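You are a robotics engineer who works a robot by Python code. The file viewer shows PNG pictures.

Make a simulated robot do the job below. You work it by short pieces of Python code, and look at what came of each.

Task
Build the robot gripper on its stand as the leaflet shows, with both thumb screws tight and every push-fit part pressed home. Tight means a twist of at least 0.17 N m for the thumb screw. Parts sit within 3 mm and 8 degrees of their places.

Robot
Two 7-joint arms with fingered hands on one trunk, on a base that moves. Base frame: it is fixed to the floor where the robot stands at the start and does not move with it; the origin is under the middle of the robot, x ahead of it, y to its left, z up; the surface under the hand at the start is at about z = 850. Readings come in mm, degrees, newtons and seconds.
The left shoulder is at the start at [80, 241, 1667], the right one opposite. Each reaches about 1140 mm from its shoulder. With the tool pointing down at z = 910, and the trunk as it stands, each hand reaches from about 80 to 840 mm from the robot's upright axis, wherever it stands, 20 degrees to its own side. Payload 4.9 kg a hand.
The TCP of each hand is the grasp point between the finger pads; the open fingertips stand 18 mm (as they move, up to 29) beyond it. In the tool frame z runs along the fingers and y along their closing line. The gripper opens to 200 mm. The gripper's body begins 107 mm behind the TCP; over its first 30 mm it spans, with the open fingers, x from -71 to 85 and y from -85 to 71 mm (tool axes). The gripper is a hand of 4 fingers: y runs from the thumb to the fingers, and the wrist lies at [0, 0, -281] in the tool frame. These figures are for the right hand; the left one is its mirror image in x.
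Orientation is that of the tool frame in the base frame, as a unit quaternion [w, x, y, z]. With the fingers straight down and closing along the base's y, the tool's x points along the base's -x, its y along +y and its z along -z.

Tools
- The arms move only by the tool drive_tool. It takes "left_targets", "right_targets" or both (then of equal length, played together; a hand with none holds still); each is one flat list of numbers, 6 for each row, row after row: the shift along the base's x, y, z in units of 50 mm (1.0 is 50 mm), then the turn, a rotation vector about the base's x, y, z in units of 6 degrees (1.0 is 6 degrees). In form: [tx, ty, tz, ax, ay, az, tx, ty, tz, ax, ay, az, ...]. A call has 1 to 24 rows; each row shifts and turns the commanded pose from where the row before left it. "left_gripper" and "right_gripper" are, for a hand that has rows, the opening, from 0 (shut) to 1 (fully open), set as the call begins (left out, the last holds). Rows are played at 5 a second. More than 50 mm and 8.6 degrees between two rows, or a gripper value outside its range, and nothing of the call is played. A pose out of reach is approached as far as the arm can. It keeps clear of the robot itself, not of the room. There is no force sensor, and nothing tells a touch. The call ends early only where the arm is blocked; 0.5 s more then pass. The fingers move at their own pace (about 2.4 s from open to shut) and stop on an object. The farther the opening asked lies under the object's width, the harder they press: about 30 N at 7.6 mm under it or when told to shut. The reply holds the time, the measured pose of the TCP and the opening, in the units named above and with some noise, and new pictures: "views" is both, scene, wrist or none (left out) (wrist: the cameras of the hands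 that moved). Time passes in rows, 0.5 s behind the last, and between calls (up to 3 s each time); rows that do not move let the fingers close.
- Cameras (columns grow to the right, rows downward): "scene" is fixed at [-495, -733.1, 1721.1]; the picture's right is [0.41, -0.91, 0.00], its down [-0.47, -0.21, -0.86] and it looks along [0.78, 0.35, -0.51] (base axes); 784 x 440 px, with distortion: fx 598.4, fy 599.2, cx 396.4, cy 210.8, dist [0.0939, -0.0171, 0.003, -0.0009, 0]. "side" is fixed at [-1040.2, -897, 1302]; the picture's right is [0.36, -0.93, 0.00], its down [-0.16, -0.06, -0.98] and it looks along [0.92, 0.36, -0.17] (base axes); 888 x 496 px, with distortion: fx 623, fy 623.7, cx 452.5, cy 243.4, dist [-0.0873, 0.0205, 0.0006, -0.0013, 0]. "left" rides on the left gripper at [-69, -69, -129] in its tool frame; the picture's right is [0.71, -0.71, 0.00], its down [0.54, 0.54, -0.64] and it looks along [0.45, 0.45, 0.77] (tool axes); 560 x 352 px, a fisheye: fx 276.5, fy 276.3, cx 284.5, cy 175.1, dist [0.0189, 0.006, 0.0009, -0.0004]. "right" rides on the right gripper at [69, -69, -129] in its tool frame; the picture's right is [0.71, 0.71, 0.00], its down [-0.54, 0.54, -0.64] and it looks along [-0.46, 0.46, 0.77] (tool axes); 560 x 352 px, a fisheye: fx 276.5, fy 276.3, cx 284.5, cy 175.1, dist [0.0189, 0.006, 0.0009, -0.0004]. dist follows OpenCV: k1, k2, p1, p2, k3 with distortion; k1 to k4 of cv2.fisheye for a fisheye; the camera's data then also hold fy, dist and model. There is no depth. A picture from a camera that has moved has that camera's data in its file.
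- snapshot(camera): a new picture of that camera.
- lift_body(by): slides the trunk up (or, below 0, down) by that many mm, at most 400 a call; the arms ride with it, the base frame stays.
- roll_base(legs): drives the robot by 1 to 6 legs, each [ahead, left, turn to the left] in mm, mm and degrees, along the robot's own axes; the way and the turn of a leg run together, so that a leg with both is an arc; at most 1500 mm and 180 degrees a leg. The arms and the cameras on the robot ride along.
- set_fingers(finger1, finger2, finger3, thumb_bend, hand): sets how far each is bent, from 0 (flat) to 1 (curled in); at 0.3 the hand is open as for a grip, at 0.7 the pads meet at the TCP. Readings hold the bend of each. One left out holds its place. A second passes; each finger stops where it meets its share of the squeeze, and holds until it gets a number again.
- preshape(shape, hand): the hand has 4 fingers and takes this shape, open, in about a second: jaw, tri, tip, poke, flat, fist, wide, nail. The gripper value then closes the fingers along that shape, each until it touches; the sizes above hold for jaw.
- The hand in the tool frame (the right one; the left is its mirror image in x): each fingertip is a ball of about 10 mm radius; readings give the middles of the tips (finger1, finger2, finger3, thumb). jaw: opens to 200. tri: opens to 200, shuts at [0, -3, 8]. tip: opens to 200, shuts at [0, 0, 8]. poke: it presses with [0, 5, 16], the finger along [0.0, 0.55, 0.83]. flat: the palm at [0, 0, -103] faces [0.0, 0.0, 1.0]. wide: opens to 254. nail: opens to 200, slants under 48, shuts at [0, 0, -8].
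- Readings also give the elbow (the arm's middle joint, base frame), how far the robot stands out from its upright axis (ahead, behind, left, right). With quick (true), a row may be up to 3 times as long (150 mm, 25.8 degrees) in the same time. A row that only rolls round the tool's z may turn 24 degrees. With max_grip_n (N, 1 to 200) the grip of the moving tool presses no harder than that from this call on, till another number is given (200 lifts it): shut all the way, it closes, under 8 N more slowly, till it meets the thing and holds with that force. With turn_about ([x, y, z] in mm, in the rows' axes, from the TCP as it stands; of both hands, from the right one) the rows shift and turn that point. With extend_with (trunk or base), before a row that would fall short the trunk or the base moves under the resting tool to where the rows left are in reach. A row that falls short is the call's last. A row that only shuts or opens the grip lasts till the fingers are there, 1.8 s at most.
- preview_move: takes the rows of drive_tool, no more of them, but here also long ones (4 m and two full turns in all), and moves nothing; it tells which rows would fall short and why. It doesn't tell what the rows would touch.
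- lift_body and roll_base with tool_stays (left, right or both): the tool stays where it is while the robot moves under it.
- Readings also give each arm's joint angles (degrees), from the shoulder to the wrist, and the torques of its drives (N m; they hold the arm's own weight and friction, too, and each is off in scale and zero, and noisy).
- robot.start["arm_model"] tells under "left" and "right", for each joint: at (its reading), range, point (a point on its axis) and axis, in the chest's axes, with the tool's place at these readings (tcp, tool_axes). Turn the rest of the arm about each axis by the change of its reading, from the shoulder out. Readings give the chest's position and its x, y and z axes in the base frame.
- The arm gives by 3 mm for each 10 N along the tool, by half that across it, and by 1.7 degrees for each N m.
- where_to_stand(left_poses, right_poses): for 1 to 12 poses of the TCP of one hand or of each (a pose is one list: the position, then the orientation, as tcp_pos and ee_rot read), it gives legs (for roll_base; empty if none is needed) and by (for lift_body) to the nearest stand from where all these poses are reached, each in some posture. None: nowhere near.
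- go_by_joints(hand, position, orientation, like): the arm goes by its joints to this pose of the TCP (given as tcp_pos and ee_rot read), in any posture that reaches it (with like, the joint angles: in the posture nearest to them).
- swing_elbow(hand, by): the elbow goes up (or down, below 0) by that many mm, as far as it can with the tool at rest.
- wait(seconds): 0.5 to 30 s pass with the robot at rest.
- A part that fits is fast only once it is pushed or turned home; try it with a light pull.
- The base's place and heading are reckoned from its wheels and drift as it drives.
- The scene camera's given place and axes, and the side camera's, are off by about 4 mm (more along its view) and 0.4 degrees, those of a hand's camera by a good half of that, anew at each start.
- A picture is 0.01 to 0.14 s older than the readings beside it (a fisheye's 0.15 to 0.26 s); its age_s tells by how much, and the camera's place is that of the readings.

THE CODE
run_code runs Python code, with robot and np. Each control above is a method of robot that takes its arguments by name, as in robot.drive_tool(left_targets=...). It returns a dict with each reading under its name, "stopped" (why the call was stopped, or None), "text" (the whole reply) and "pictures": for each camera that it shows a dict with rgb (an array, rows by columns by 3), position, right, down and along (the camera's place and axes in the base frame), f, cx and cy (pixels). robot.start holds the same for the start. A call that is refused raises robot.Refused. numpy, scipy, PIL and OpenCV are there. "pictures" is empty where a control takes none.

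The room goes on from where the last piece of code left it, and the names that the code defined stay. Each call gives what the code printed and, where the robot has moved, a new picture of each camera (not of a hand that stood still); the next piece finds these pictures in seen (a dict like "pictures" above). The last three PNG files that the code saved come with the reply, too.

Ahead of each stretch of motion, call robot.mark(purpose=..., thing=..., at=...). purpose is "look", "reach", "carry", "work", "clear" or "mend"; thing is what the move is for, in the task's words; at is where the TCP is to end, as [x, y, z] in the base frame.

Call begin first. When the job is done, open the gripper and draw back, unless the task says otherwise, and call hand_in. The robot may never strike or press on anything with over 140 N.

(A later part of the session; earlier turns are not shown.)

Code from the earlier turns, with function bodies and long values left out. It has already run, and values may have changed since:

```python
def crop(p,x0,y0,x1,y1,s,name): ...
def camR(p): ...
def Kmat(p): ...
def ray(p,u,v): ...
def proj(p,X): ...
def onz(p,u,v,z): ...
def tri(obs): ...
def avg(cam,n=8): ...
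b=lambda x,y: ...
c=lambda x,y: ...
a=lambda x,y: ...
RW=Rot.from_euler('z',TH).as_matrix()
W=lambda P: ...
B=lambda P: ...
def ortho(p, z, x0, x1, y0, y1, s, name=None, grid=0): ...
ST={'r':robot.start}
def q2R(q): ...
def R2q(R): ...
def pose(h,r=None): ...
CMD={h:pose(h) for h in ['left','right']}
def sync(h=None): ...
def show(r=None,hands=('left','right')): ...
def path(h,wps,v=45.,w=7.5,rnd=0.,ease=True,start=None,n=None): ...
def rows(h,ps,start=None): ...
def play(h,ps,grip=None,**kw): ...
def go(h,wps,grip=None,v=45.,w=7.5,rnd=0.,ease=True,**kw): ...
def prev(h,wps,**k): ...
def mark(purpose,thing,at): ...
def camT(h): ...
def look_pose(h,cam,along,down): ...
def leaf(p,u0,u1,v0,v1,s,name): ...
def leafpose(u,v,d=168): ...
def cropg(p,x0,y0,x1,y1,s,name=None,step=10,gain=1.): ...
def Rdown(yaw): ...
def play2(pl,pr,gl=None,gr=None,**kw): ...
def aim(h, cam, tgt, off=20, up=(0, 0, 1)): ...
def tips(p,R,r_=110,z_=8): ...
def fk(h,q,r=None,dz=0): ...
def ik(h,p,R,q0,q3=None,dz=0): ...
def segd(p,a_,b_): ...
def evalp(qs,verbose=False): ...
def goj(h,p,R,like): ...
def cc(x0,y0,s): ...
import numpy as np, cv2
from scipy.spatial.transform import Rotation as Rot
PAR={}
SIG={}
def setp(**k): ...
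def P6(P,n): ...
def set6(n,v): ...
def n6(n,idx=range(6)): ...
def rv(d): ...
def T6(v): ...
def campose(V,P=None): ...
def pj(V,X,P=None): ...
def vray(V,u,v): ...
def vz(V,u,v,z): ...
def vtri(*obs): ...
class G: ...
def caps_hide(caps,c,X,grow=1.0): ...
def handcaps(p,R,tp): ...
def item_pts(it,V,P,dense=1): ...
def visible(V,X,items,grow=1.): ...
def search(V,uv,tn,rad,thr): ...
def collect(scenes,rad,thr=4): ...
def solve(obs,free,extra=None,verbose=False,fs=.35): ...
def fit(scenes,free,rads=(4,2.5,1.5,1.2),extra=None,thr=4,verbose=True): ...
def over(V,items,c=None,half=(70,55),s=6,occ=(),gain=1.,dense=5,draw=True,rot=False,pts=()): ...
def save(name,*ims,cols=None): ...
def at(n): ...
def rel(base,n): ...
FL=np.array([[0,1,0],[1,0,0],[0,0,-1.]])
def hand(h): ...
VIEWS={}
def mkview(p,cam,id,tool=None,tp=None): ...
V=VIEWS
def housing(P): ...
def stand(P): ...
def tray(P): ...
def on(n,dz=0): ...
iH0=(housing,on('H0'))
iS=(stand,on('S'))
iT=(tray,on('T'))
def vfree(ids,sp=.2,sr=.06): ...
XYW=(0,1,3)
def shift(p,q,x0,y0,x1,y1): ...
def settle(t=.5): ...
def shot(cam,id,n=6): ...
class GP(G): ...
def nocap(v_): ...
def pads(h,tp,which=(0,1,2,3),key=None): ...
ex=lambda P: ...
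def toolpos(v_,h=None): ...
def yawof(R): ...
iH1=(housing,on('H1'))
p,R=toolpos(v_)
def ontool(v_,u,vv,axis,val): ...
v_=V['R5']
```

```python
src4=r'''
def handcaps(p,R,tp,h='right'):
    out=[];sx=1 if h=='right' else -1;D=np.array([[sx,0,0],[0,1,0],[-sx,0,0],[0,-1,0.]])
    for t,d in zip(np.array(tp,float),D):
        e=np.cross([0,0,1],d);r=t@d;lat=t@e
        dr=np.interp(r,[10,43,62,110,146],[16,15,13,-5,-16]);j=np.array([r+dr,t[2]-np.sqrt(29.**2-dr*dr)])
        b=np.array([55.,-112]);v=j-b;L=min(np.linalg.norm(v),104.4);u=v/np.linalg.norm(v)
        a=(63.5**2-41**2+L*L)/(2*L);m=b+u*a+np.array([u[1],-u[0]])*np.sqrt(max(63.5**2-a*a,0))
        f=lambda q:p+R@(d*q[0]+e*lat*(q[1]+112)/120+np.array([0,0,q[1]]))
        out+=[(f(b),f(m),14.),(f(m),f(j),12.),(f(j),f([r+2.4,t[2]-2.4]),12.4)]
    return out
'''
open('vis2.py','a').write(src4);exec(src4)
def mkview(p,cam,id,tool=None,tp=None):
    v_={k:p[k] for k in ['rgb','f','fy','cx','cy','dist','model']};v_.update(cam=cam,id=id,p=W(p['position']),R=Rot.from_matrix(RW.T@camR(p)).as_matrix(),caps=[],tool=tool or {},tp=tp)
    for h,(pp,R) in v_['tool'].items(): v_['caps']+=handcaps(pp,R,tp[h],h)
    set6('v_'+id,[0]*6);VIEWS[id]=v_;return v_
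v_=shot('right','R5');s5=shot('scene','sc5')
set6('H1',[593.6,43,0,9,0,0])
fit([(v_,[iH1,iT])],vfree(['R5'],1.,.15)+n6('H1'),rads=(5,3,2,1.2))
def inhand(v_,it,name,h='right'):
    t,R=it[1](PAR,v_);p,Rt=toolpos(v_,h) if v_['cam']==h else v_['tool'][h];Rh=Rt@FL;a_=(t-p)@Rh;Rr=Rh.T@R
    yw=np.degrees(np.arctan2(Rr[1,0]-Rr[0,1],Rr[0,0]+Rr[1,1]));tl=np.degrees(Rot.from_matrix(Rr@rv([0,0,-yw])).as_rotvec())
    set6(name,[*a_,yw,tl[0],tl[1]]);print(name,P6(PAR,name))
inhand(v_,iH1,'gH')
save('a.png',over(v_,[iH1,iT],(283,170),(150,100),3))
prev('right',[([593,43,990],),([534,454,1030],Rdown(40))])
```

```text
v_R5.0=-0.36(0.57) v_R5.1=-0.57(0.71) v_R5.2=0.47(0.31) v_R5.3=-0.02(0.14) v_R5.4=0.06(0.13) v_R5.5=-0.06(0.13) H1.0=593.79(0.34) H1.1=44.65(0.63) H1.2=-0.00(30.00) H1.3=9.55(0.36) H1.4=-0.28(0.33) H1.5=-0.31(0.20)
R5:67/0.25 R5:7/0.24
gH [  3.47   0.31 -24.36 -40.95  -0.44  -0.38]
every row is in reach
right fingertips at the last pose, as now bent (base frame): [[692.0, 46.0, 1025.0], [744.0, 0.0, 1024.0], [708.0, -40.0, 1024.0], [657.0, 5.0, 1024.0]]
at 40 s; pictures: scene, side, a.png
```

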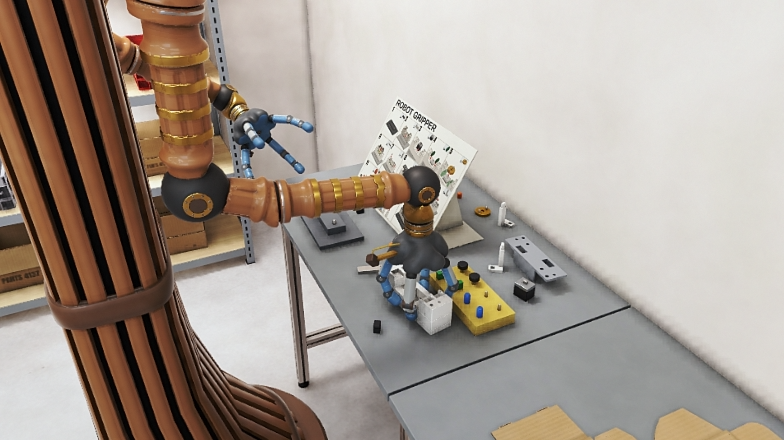

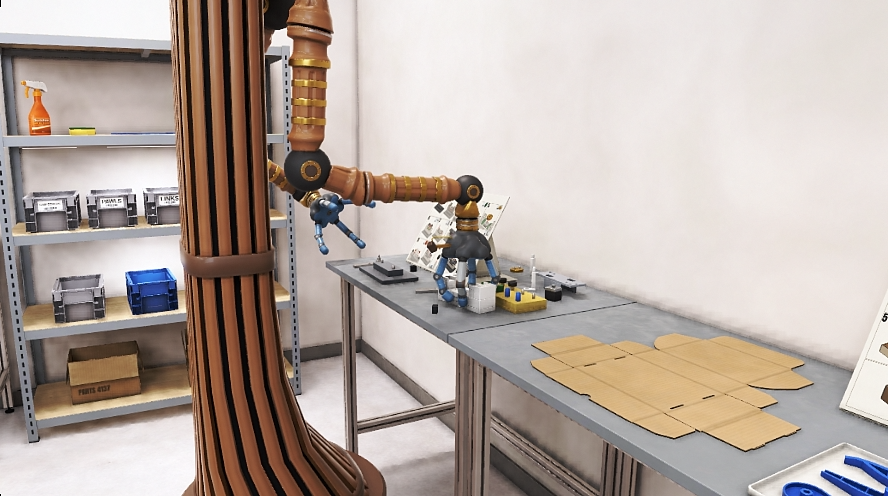

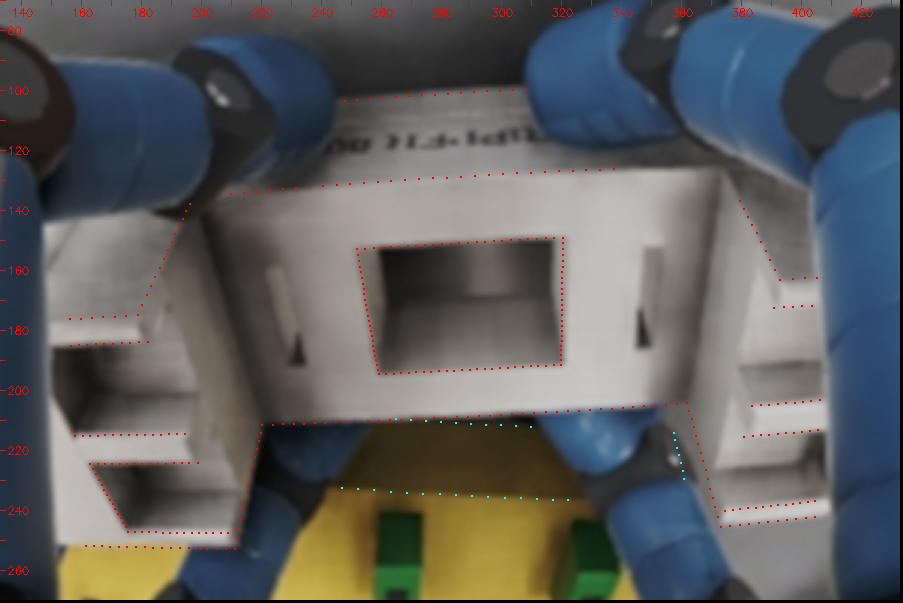

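```python
mark('carry','housing',[531.6,451.3,907])
go('right',[([592,43,960],),([565,200,1050],Rdown(45)),([531.6,451.3,1050],Rdown(39.6))],rnd=1.)
settle();show(hands=['right']);print(ST['r']['right_fingertips'])
vr=shot('right','R6');vl=shot('left','L6',12)
iHh=(housing,rel(hand('right'),'gH'))
save('a.png',over(vl,[iHh],[534,454,1035],(65,40),10,draw=False,rot=True,gain=1.3),over(vr,[iHh,iS],(283,130),(150,130),2.5),cols=1)
```

```text
t 43.6 stopped None
right pos [ 530.91  450.84 1049.5 ] err [-0.69 -0.46 -0.5 ] roterr [-0.23  0.02 -0.  ] yaw 39.6 gap 76.2 q [  -4.3   12.1  -54.8  102.3   10.4 -109.1   21.8] elb [ 328.41   97.12 1235.9 ]
[[41.0, -6.0, 4.7], [-5.4, 44.0, 6.0], [-44.7, 6.8, 6.3], [0.1, -43.2, 5.7]]
at 44 s; pictures: scene, right, side, a.png
```

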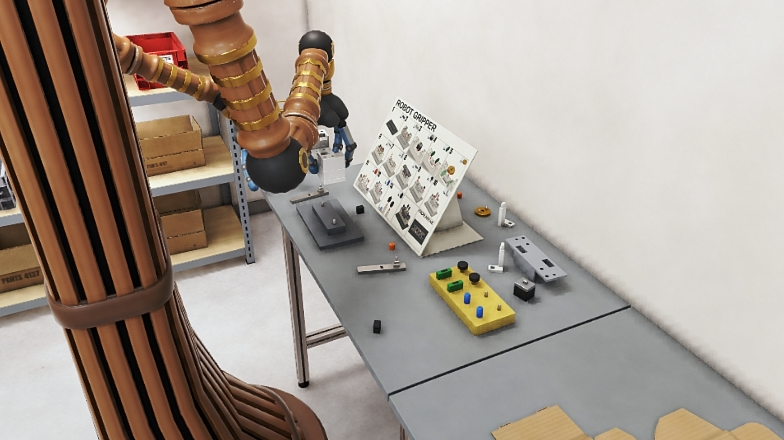

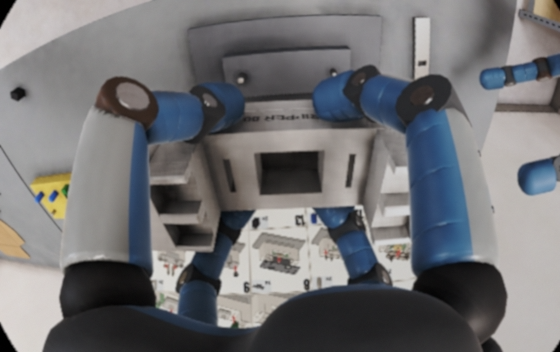

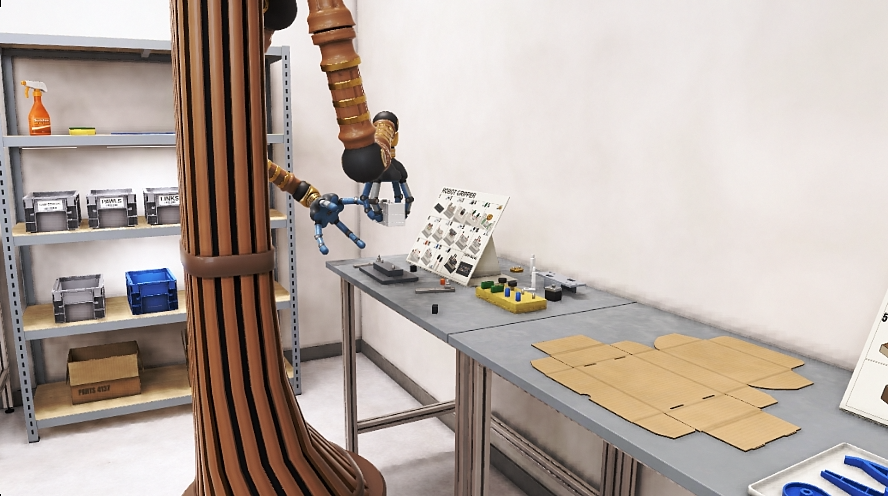

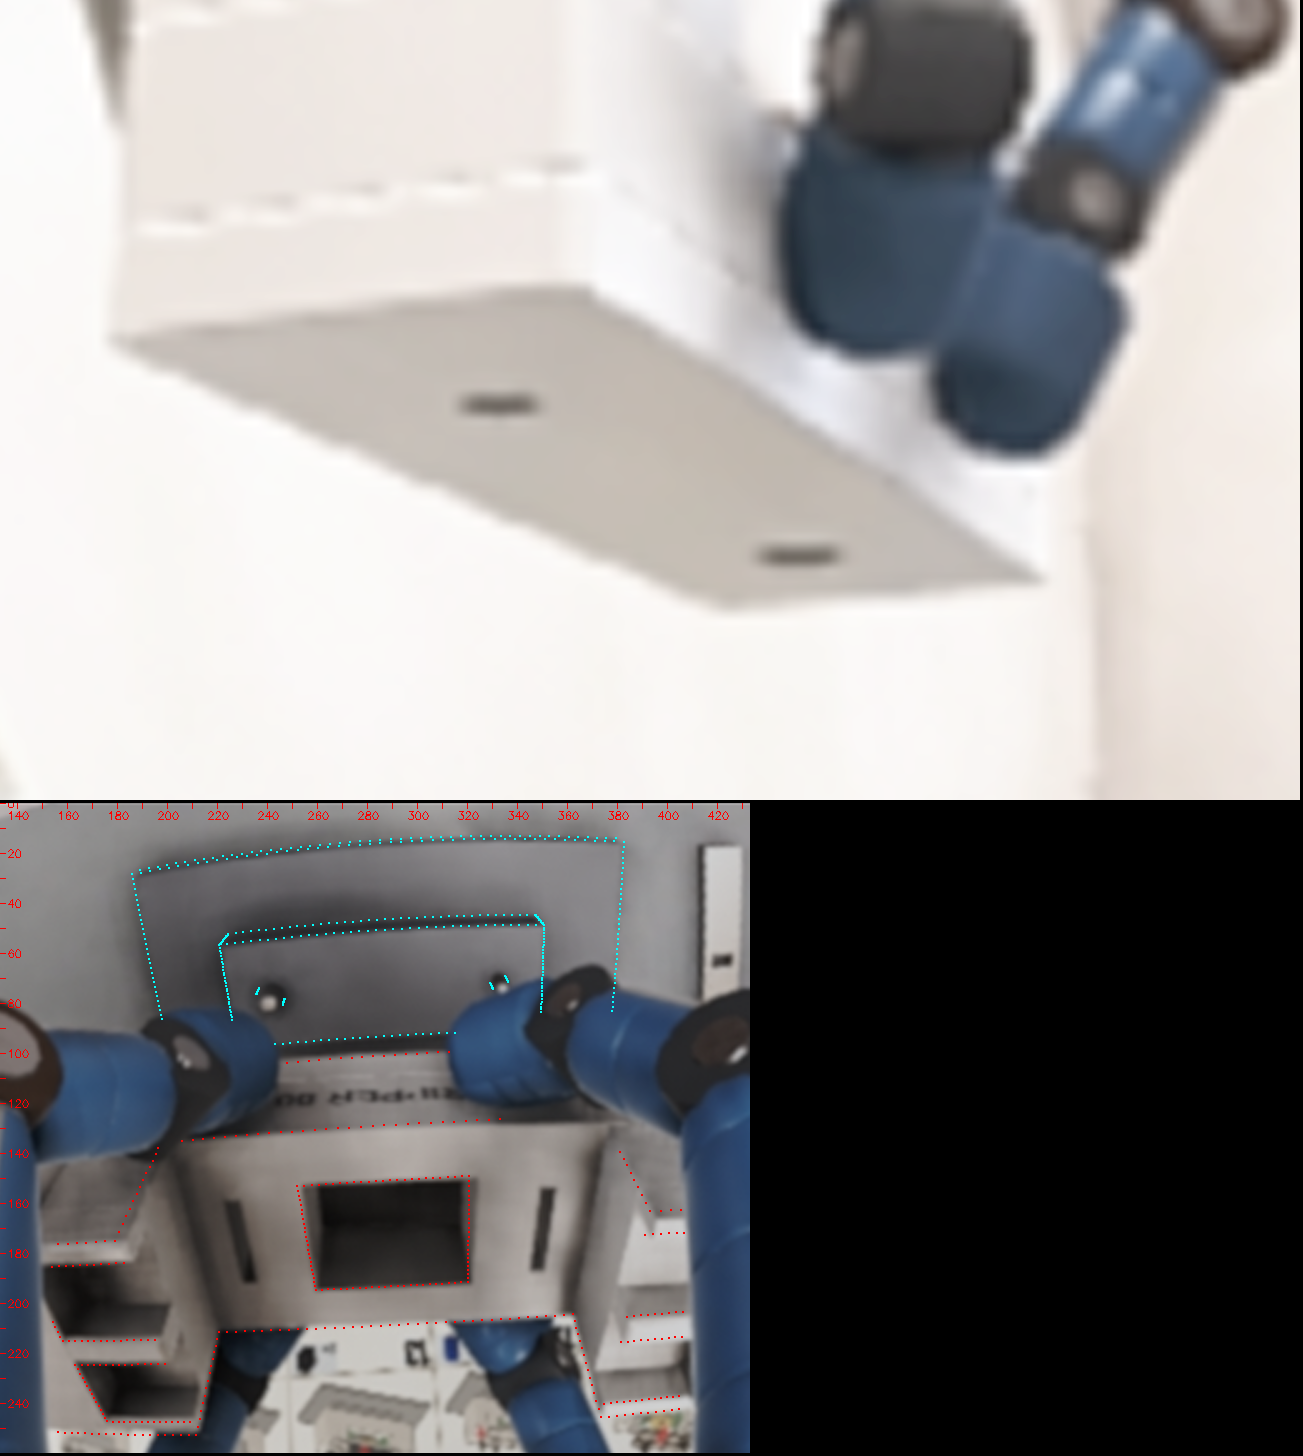

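```python
def housingB(P):
    g=housing(P);g.circ(0,50,0,4.4,8);g.circ(0,-50,0,6.4,8)
    for s in(1,-1):
        for t_ in(1,-1): g.line((s*(P['hw']-.6),t_*(P['hl']-.6),0),(s*(P['hw']-.6),t_*(P['hl']-.6),P['hh']),4)
    return g
def fromhand(v_,g,name,h='right'):
    p,Rt=toolpos(v_,h) if v_['cam']==h else v_['tool'][h];Rh=Rt@FL;a_,Rr=T6(P6(PAR,g));setT(name,p+Rh@a_,Rh@Rr)
def setT(name,t,Rr):
    yw=np.degrees(np.arctan2(Rr[1,0]-Rr[0,1],Rr[0,0]+Rr[1,1]));tl=np.degrees(Rot.from_matrix(Rr@rv([0,0,-yw])).as_rotvec());set6(name,[*t,yw,tl[0],tl[1]])
fromhand(vr,'gH','X');iX=(housingB,at('X'))
fit([(vr,[iS],[iX]),(vl,[iS])],vfree(['R6','L6'],1.2,.15),rads=(3,1.5),verbose=False)
fit([(vr,[iS,iX]),(vl,[iS,iX])],vfree(['R6','L6'],1.2,.15)+n6('X'),rads=(3,2,1.2))
inhand(vr,iX,'gH')
def toolfor(g,t,Rp):
    a_,Rr=T6(P6(PAR,g));Rh=Rp@Rr.T;return t-Rh@a_,Rh@FL
tS,RS=iS[1](PAR,None);tH=tS+[0,0,PAR['bh']];print(tH)
print(toolfor('gH',tH,RS),toolpos(vr)[0],CMD['right'][0])
pg,Rg=toolfor('gH',tH+[0,0,16],RS)
go('right',[(pg,Rg)],v=40);settle();show(hands=['right'])
vr=shot('right','R7');vl=shot('left','L7',10);fromhand(vr,'gH','X');set6('v_L7',P6(PAR,'v_L6'))
fit([(vr,[iS,iX]),(vl,[iS,iX])],vfree(['R7','L7'],1.2,.15)+n6('X'),rads=(3,2,1.2))
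print(P6(PAR,'X'),tH,PAR['S.3'])
save('a.png',over(vl,[iX,iS],tH+[0,0,25],(75,50),7,rot=True),over(vr,[iX,iS],(283,130),(170,130),2.5),cols=1)
```

```text
v_R6.0=-1.40(0.51) v_R6.1=-0.51(0.63) v_R6.2=0.10(0.40) v_R6.3=-0.02(0.11) v_R6.4=-0.05(0.10) v_R6.5=-0.00(0.10) v_L6.0=1.34(0.64) v_L6.1=0.01(0.59) v_L6.2=0.69(0.53) v_L6.3=0.06(0.08) v_L6.4=0.19(0.10) v_L6.5=0.09(0.09) X.0=532.73(0.29) X.1=454.79(0.37) X.2=1023.33(0.32) X.3=-2.82(0.15) X.4=-0.34(0.11) X.5=0.61(0.16)
R6:73/0.28 R6:67/0.42 L6:85/0.26 L6:70/0.18
gH [  4.2    1.54 -24.6  -42.49   0.3    0.54]
[534.11 453.71 882.99]
(array([531.69, 449.73, 907.56]), array([[-0.66,  0.75,  0.01],
       [ 0.75,  0.66,  0.  ],
       [-0.01,  0.01, -1.  ]])) [ 530.48  451.02 1047.94] [ 531.6  451.3 1050. ]
t 45.6 stopped None
right pos [532.75 449.12 924.2 ] err [ 1.06 -0.61  0.64] roterr [-0.18 -0.08  0.01] yaw 41.1 gap 76.0 q [ -2.1   9.6 -57.6  87.2   7.5 -91.9  18.1] elb [ 311.58   97.1  1230.4 ]
v_R7.0=-0.76(0.40) v_R7.1=0.09(0.68) v_R7.2=-1.74(0.31) v_R7.3=-0.06(0.12) v_R7.4=0.12(0.12) v_R7.5=-0.01(0.09) v_L7.0=1.09(0.65) v_L7.1=-0.18(0.59) v_L7.2=-0.22(0.59) v_L7.3=0.02(0.08) v_L7.4=-0.03(0.12) v_L7.5=0.07(0.10) X.0=535.14(0.23) X.1=453.22(0.59) X.2=896.77(0.23) X.3=-0.47(0.20) X.4=-0.02(0.14) X.5=-0.93(0.19)
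R7:26/0.17 R7:67/0.28 L7:69/0.40 L7:37/0.11
[535.14 453.22 896.77  -0.47  -0.02  -0.93] [534.11 453.71 882.99] -1.3683097835119187
at 46 s; pictures: scene, right, side, a.png
```

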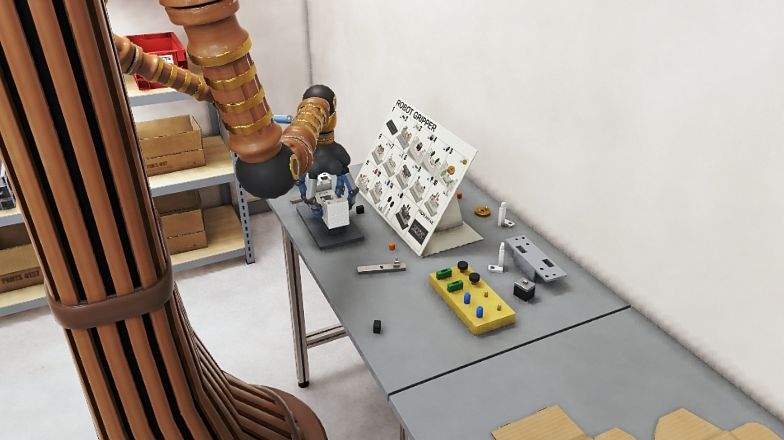

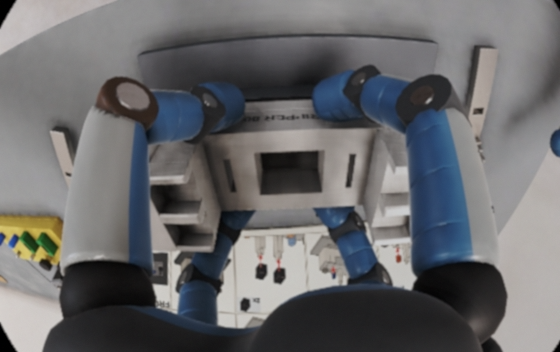

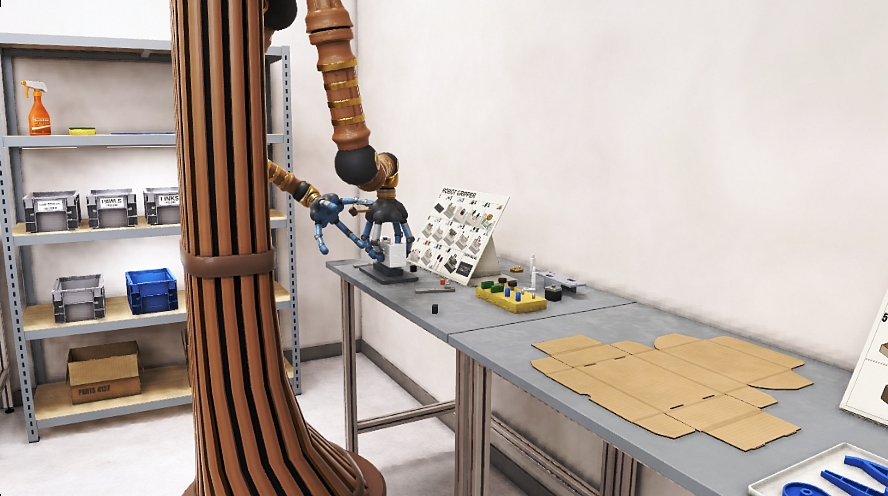

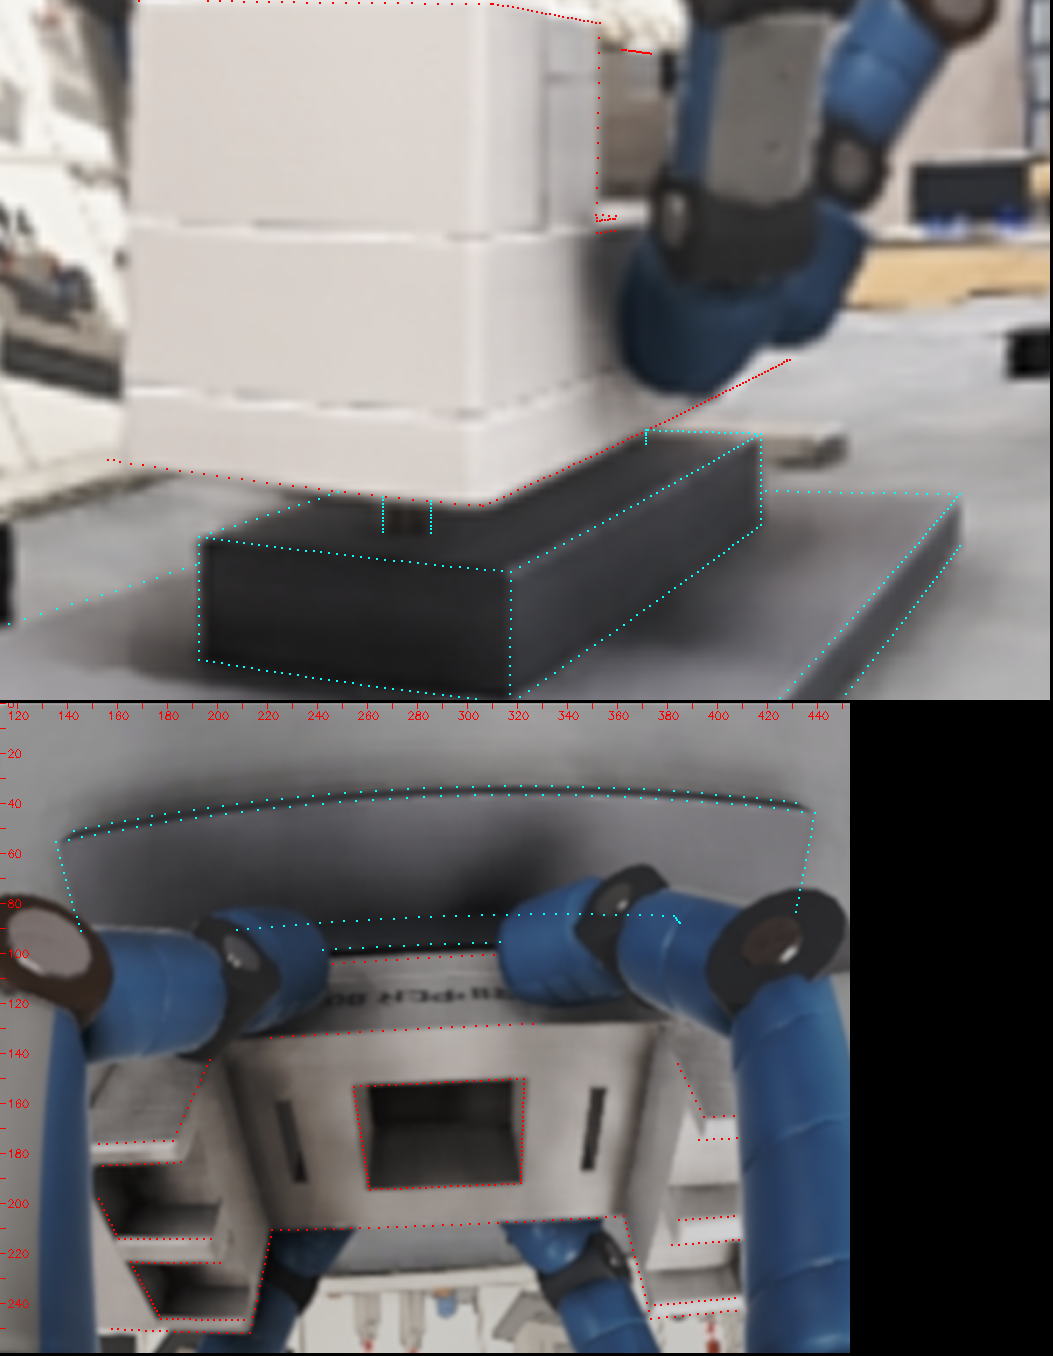

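```python
def nudge(h,d,yaw=0,tilt=(0,0),n=1,about=None,**kw):
    p,R=CMD[h];dR=rv([tilt[0],tilt[1],yaw]);p1=p+d
    if about is not None: p1=p1+(np.eye(3)-dR)@(np.array(about)-p)
    return play(h,path(h,[(p1,dR@R)],n=n,ease=False),**kw)
def stat(h='right',tag=''):
    r=ST['r'];p,R=pose(h);print(tag,'t',r['time_s'],'cmd',CMD[h][0],'err',p-CMD[h][0],'rot',np.degrees(Rot.from_matrix(R@CMD[h][1].T).as_rotvec()).round(1),'gap',r[h+'_finger_gap'],'tq',np.array(r[h+'_joint torques']).round(2))
stat()
mark('work','housing',CMD['right'][0]-[0,0,14])
p,R=CMD['right'];R=rv([0,.4,-.6])@R
play('right',path('right',[(p+[-.7,.4,-1],R)],n=1,ease=False)+path('right',[(p+[-.7,.4,-14.5],R)],n=4,ease=False,start=(p+[-.7,.4,-1],R)));stat()
vl=shot('left','L8',6)
save('a.png',over(vl,[iS],tH+[0,0,15],(75,35),7,rot=True,gain=1.3))
```

```text
t 45.6 cmd [531.69 449.73 923.56] err [ 1.06 -0.61  0.64] rot [-0.2 -0.1  0. ] gap 76.0 tq [ 0.86 15.89  3.89  8.42 -0.36 -0.2  -0.23]
 t 47.1 cmd [530.99 450.13 909.06] err [ 0.53 -0.48  1.84] rot [0.2 0.1 0.3] gap 76.0 tq [ 0.44 12.8   3.53  6.85  0.13 -0.81 -0.16]
at 47 s; pictures: scene, right, side, a.png
```

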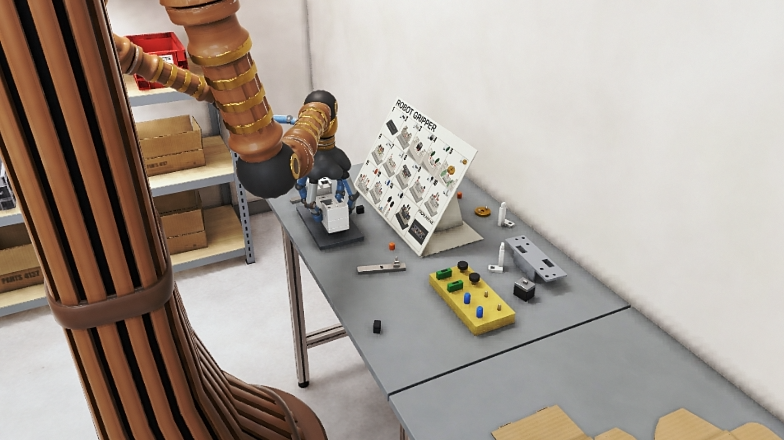

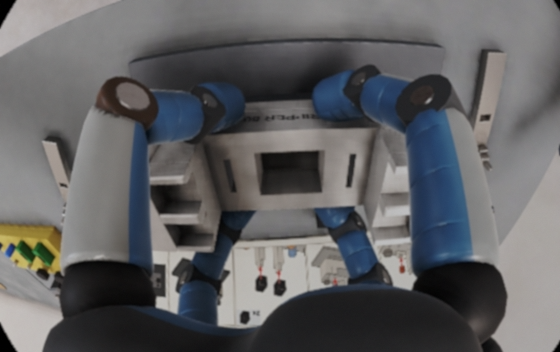

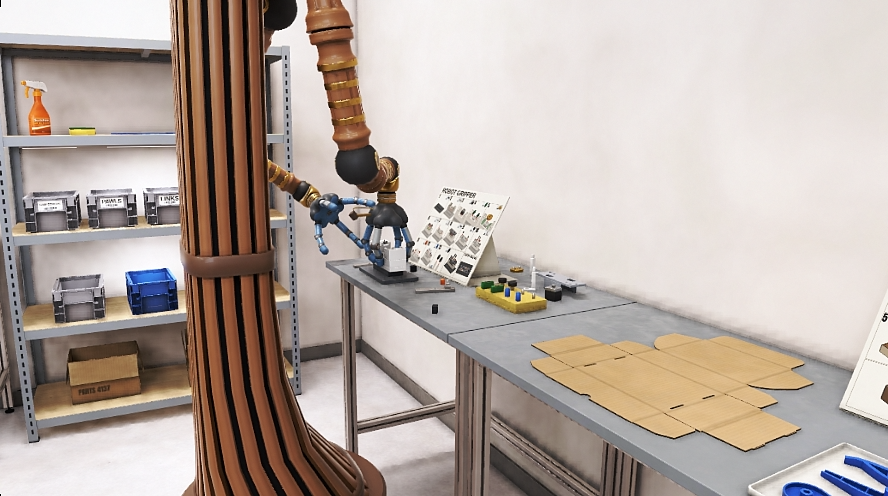

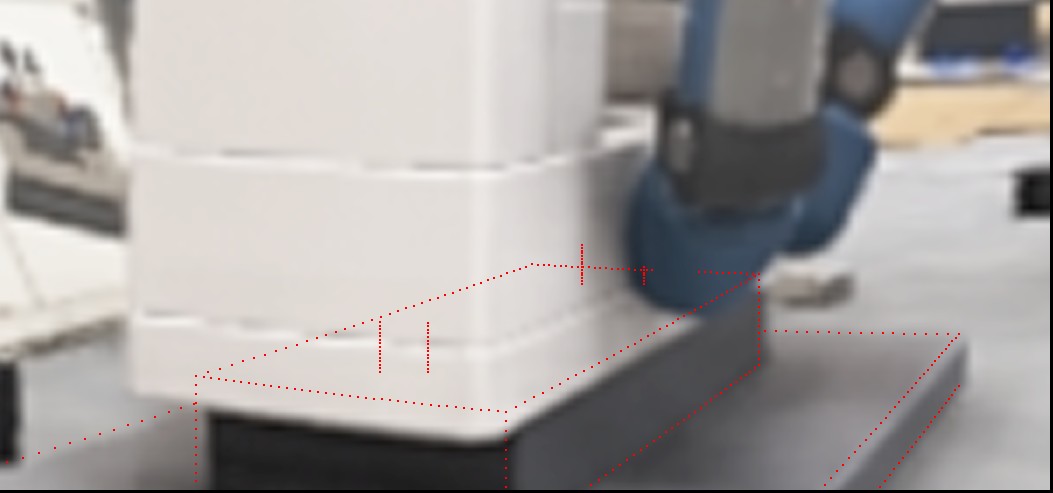

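```python
for dz in(-4,-4): nudge('right',[0,0,dz]);stat(tag='press')
nudge('right',[0,0,9],n=2);stat(tag='relax')
nudge('right',[0,0,2.5]);stat(tag='pull')
settle();stat()
vr=shot('right','R8');vl=shot('left','L8',8);set6('X',[*tH,PAR['S.3'],0,0]);set6('v_L8',P6(PAR,'v_L7'))
fit([(vr,[iS,iX]),(vl,[iS,iX])],vfree(['R8','L8'],1.2,.15)+n6('X'),rads=(4,2,1.2))
save('a.png',over(vl,[iX,iS],tH+[0,0,25],(75,50),6,rot=True))
```

```text
press t 47.8 cmd [530.99 450.13 905.06] err [ 0.54 -0.34  5.44] rot [ 0.3 -0.1  0.1] gap 76.3 tq [ 0.52 10.47  2.95  4.53  0.05 -0.28 -0.26]
press t 48.5 cmd [530.99 450.13 901.06] err [-0.45  0.53  7.94] rot [ 0.3 -0.2 -0. ] gap 76.4 tq [-0.07  8.65  2.72  1.51 -0.16 -0.21 -0.73]
relax t 49.2 cmd [530.99 450.13 910.06] err [ 1.16  1.1  -0.76] rot [-0.1 -0.  -0. ] gap 75.4 tq [ 0.55 13.95  3.31  8.34  0.02 -0.82 -0.48]
pull t 49.7 cmd [530.99 450.13 912.56] err [ 0.48  1.44 -0.46] rot [ 0.1 -0.  -0.2] gap 75.3 tq [ 1.21 14.44  3.49  8.1  -0.29 -1.68 -0.5 ]
 t 50.2 cmd [530.99 450.13 912.56] err [ 0.54  1.37 -0.46] rot [ 0.1 -0.  -0.2] gap 75.3 tq [ 1.06 14.31  3.61  8.1  -0.27 -1.81 -0.46]
v_R8.0=-0.28(0.42) v_R8.1=1.06(0.83) v_R8.2=3.27(0.46) v_R8.3=0.06(0.14) v_R8.4=-0.00(0.13) v_R8.5=-0.03(0.10) v_L8.0=0.59(0.64) v_L8.1=-0.27(0.67) v_L8.2=-0.31(0.64) v_L8.3=0.06(0.09) v_L8.4=-0.14(0.12) v_L8.5=0.08(0.10) X.0=533.48(0.47) X.1=455.44(0.81) X.2=886.71(0.29) X.3=-0.95(0.24) X.4=0.10(0.17) X.5=-0.94(0.44)
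R8:15/0.12 R8:20/0.31 L8:53/0.29 L8:39/0.17
at 50 s; pictures: scene, side, a.png
```

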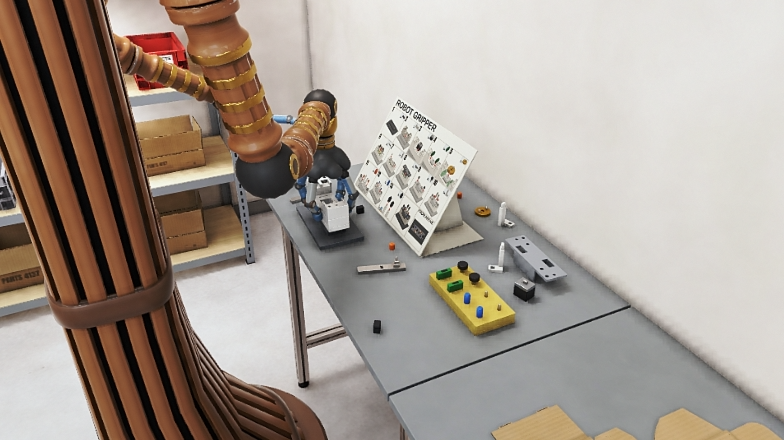

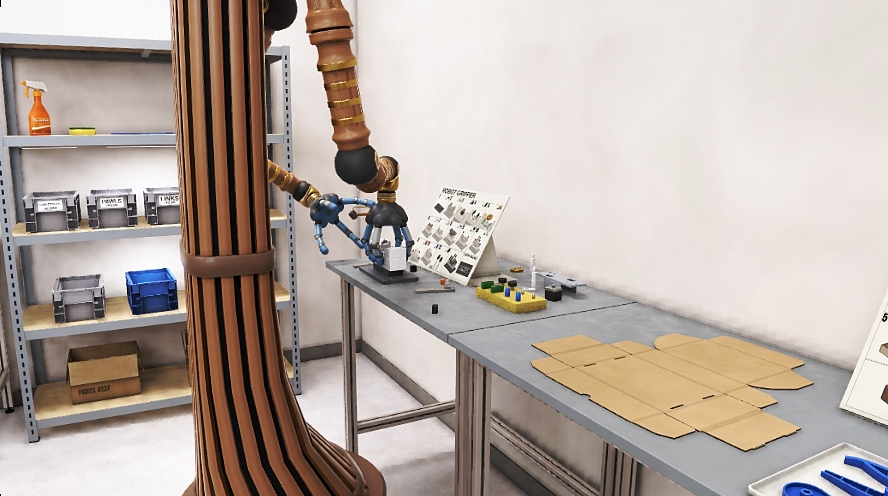

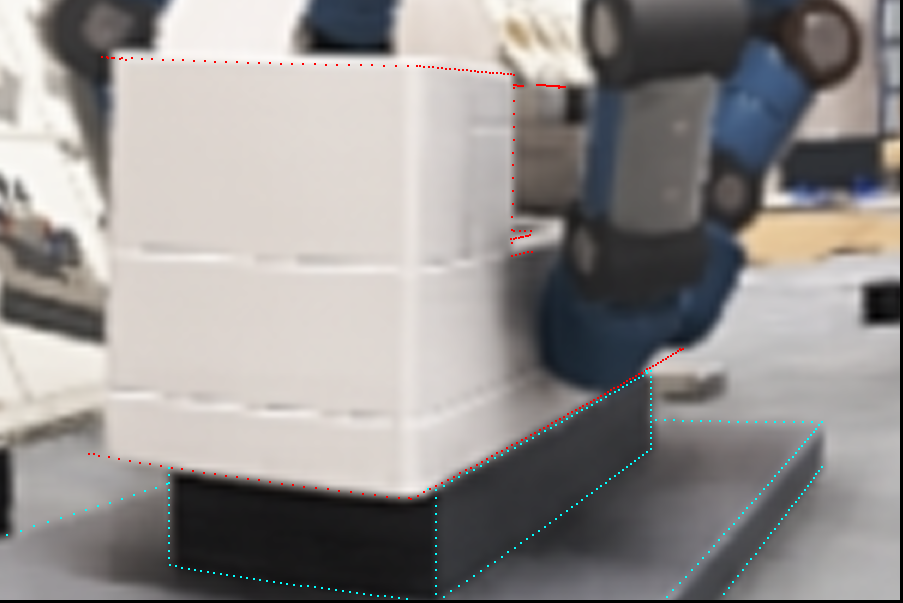

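```python
def hmeas(id):
    settle();vl=shot('left',id,8);set6('v_'+id,P6(PAR,'v_L8'));set6('X',[*tH+[0,0,1],PAR['S.3'],0,0])
    fit([(vl,[iS,iX])],vfree([id],1.2,.15)+n6('X',(0,2)),rads=(3,2,1.2),verbose=False);print(id,P6(PAR,'X'));return vl
nudge('right',[0,0,-5]);stat(tag='rest');va=hmeas('L9')
nudge('right',[0,0,-13],n=3);stat(tag='press');vb=hmeas('L10');print(ST['r']['right_fingertips'])
save('a.png',over(va,[iX,iS],tH+[0,0,15],(60,35),6,rot=True),over(vb,[iX,iS],tH+[0,0,15],(60,35),6,rot=True))
```

```text
rest t 50.7 cmd [530.99 450.13 907.56] err [0.82 0.42 0.34] rot [ 0.1 -0.  -0. ] gap 75.7 tq [ 0.67 13.56  3.62  5.8  -0.41 -1.19 -0.36]
L9 [533.21 453.71 883.85  -1.37   0.     0.  ]
press t 52.2 cmd [530.99 450.13 894.56] err [ 0.94  1.05 12.64] rot [-0.2 -0.1 -0.4] gap 76.2 tq [ 0.79  7.32  2.87 -1.2  -0.46  0.52 -0.68]
L10 [533.56 453.71 883.91  -1.37   0.     0.  ]
[[37.3, -10.0, 3.5], [-8.4, 42.2, 4.1], [-42.8, 12.2, 5.4], [0.3, -41.6, 5.7]]
at 53 s; pictures: scene, right, side, a.png
```

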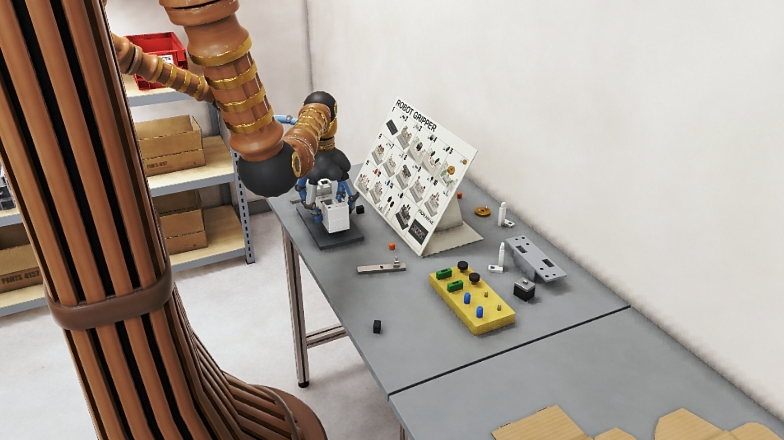

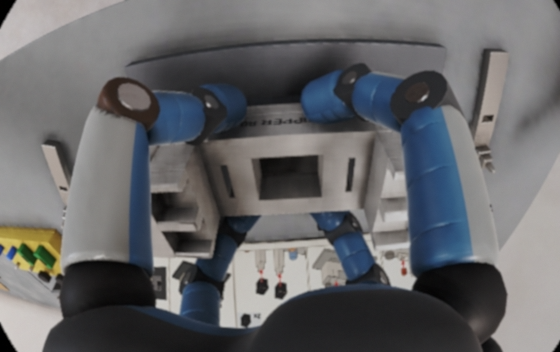

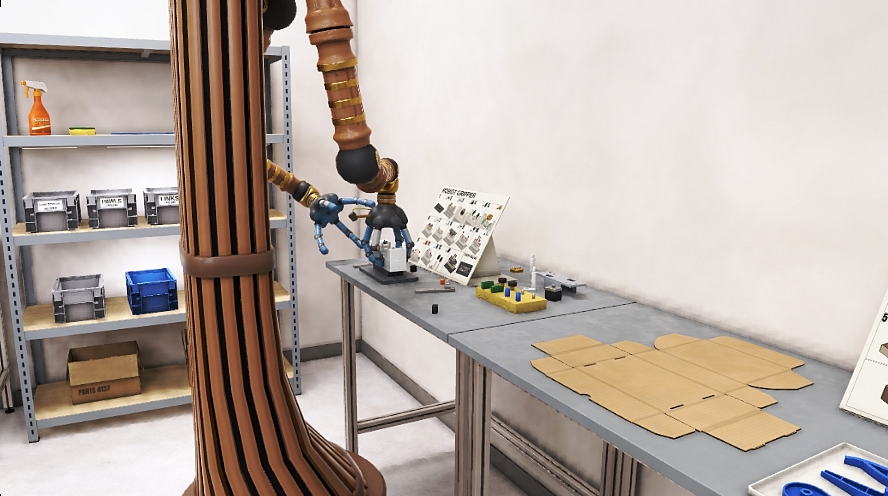

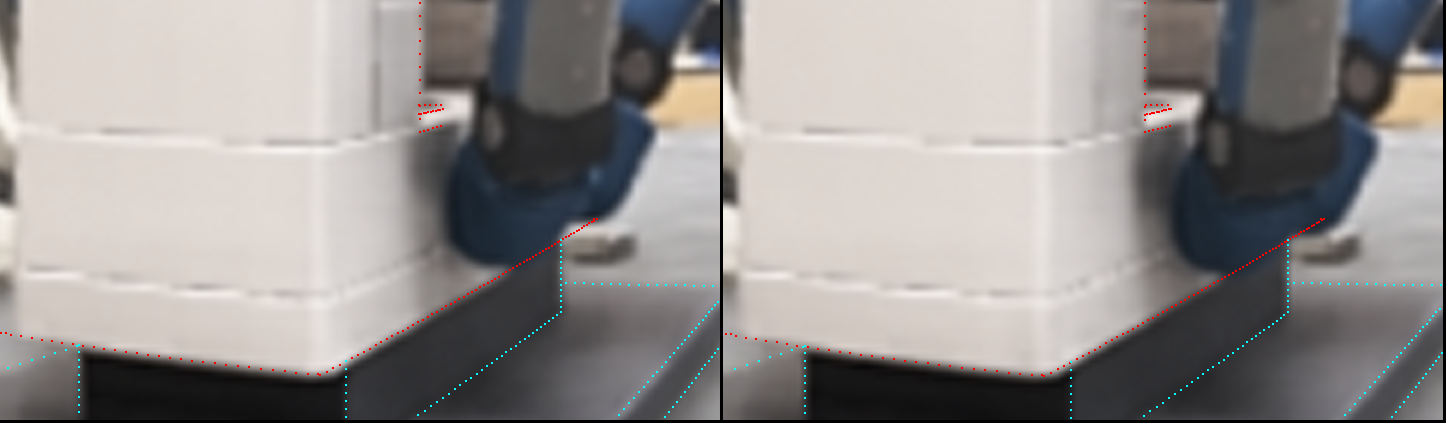

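```python
mark('clear','housing',[531,450,990])
nudge('right',[0,0,13],n=2)
go('right',[(None,)],grip=.55)
go('right',[([531,450,990],)]);settle();stat()
vr=shot('right','R9');vl=shot('left','L11',8);set6('H',[*tH,PAR['S.3'],0,0]);set6('v_L11',P6(PAR,'v_L8'));iH=(housing,at('H'))
fit([(vr,[iS,iH]),(vl,[iS,iH])],vfree(['R9','L11'],1.2,.15)+n6('H',(0,1,2,3)),rads=(3,2,1.2))
s6=shot('scene','sc6',10);d6=shot('side','sd6',10)
save('a.png',over(s6,[],(520,255),(55,55),6),over(V['R2'],[],(200,225),(65,55),6),over(d6,[],(545,280),(55,35),6),over(V['R1'],[],(240,245),(65,45),6),cols=2)
```

```text
t 56.5 cmd [531. 450. 990.] err [-1.03  1.35  1.6 ] rot [-0.   0.1  0.2] gap 110.8 tq [ 0.47 16.03  3.93  7.29 -0.22 -0.21 -0.24]
v_R9.0=-1.27(0.41) v_R9.1=0.85(0.72) v_R9.2=-1.49(0.28) v_R9.3=0.03(0.12) v_R9.4=-0.06(0.09) v_R9.5=-0.04(0.09) v_L11.0=0.09(0.59) v_L11.1=-1.16(0.60) v_L11.2=0.75(0.50) v_L11.3=-0.11(0.06) v_L11.4=0.05(0.11) v_L11.5=-0.01(0.09) H.0=533.87(0.15) H.1=454.61(0.61) H.2=884.00(0.22) H.3=-0.70(0.11)
R9:33/0.23 R9:133/0.23 L11:46/0.25 L11:81/0.14
at 57 s; pictures: scene, right, side, a.png
```

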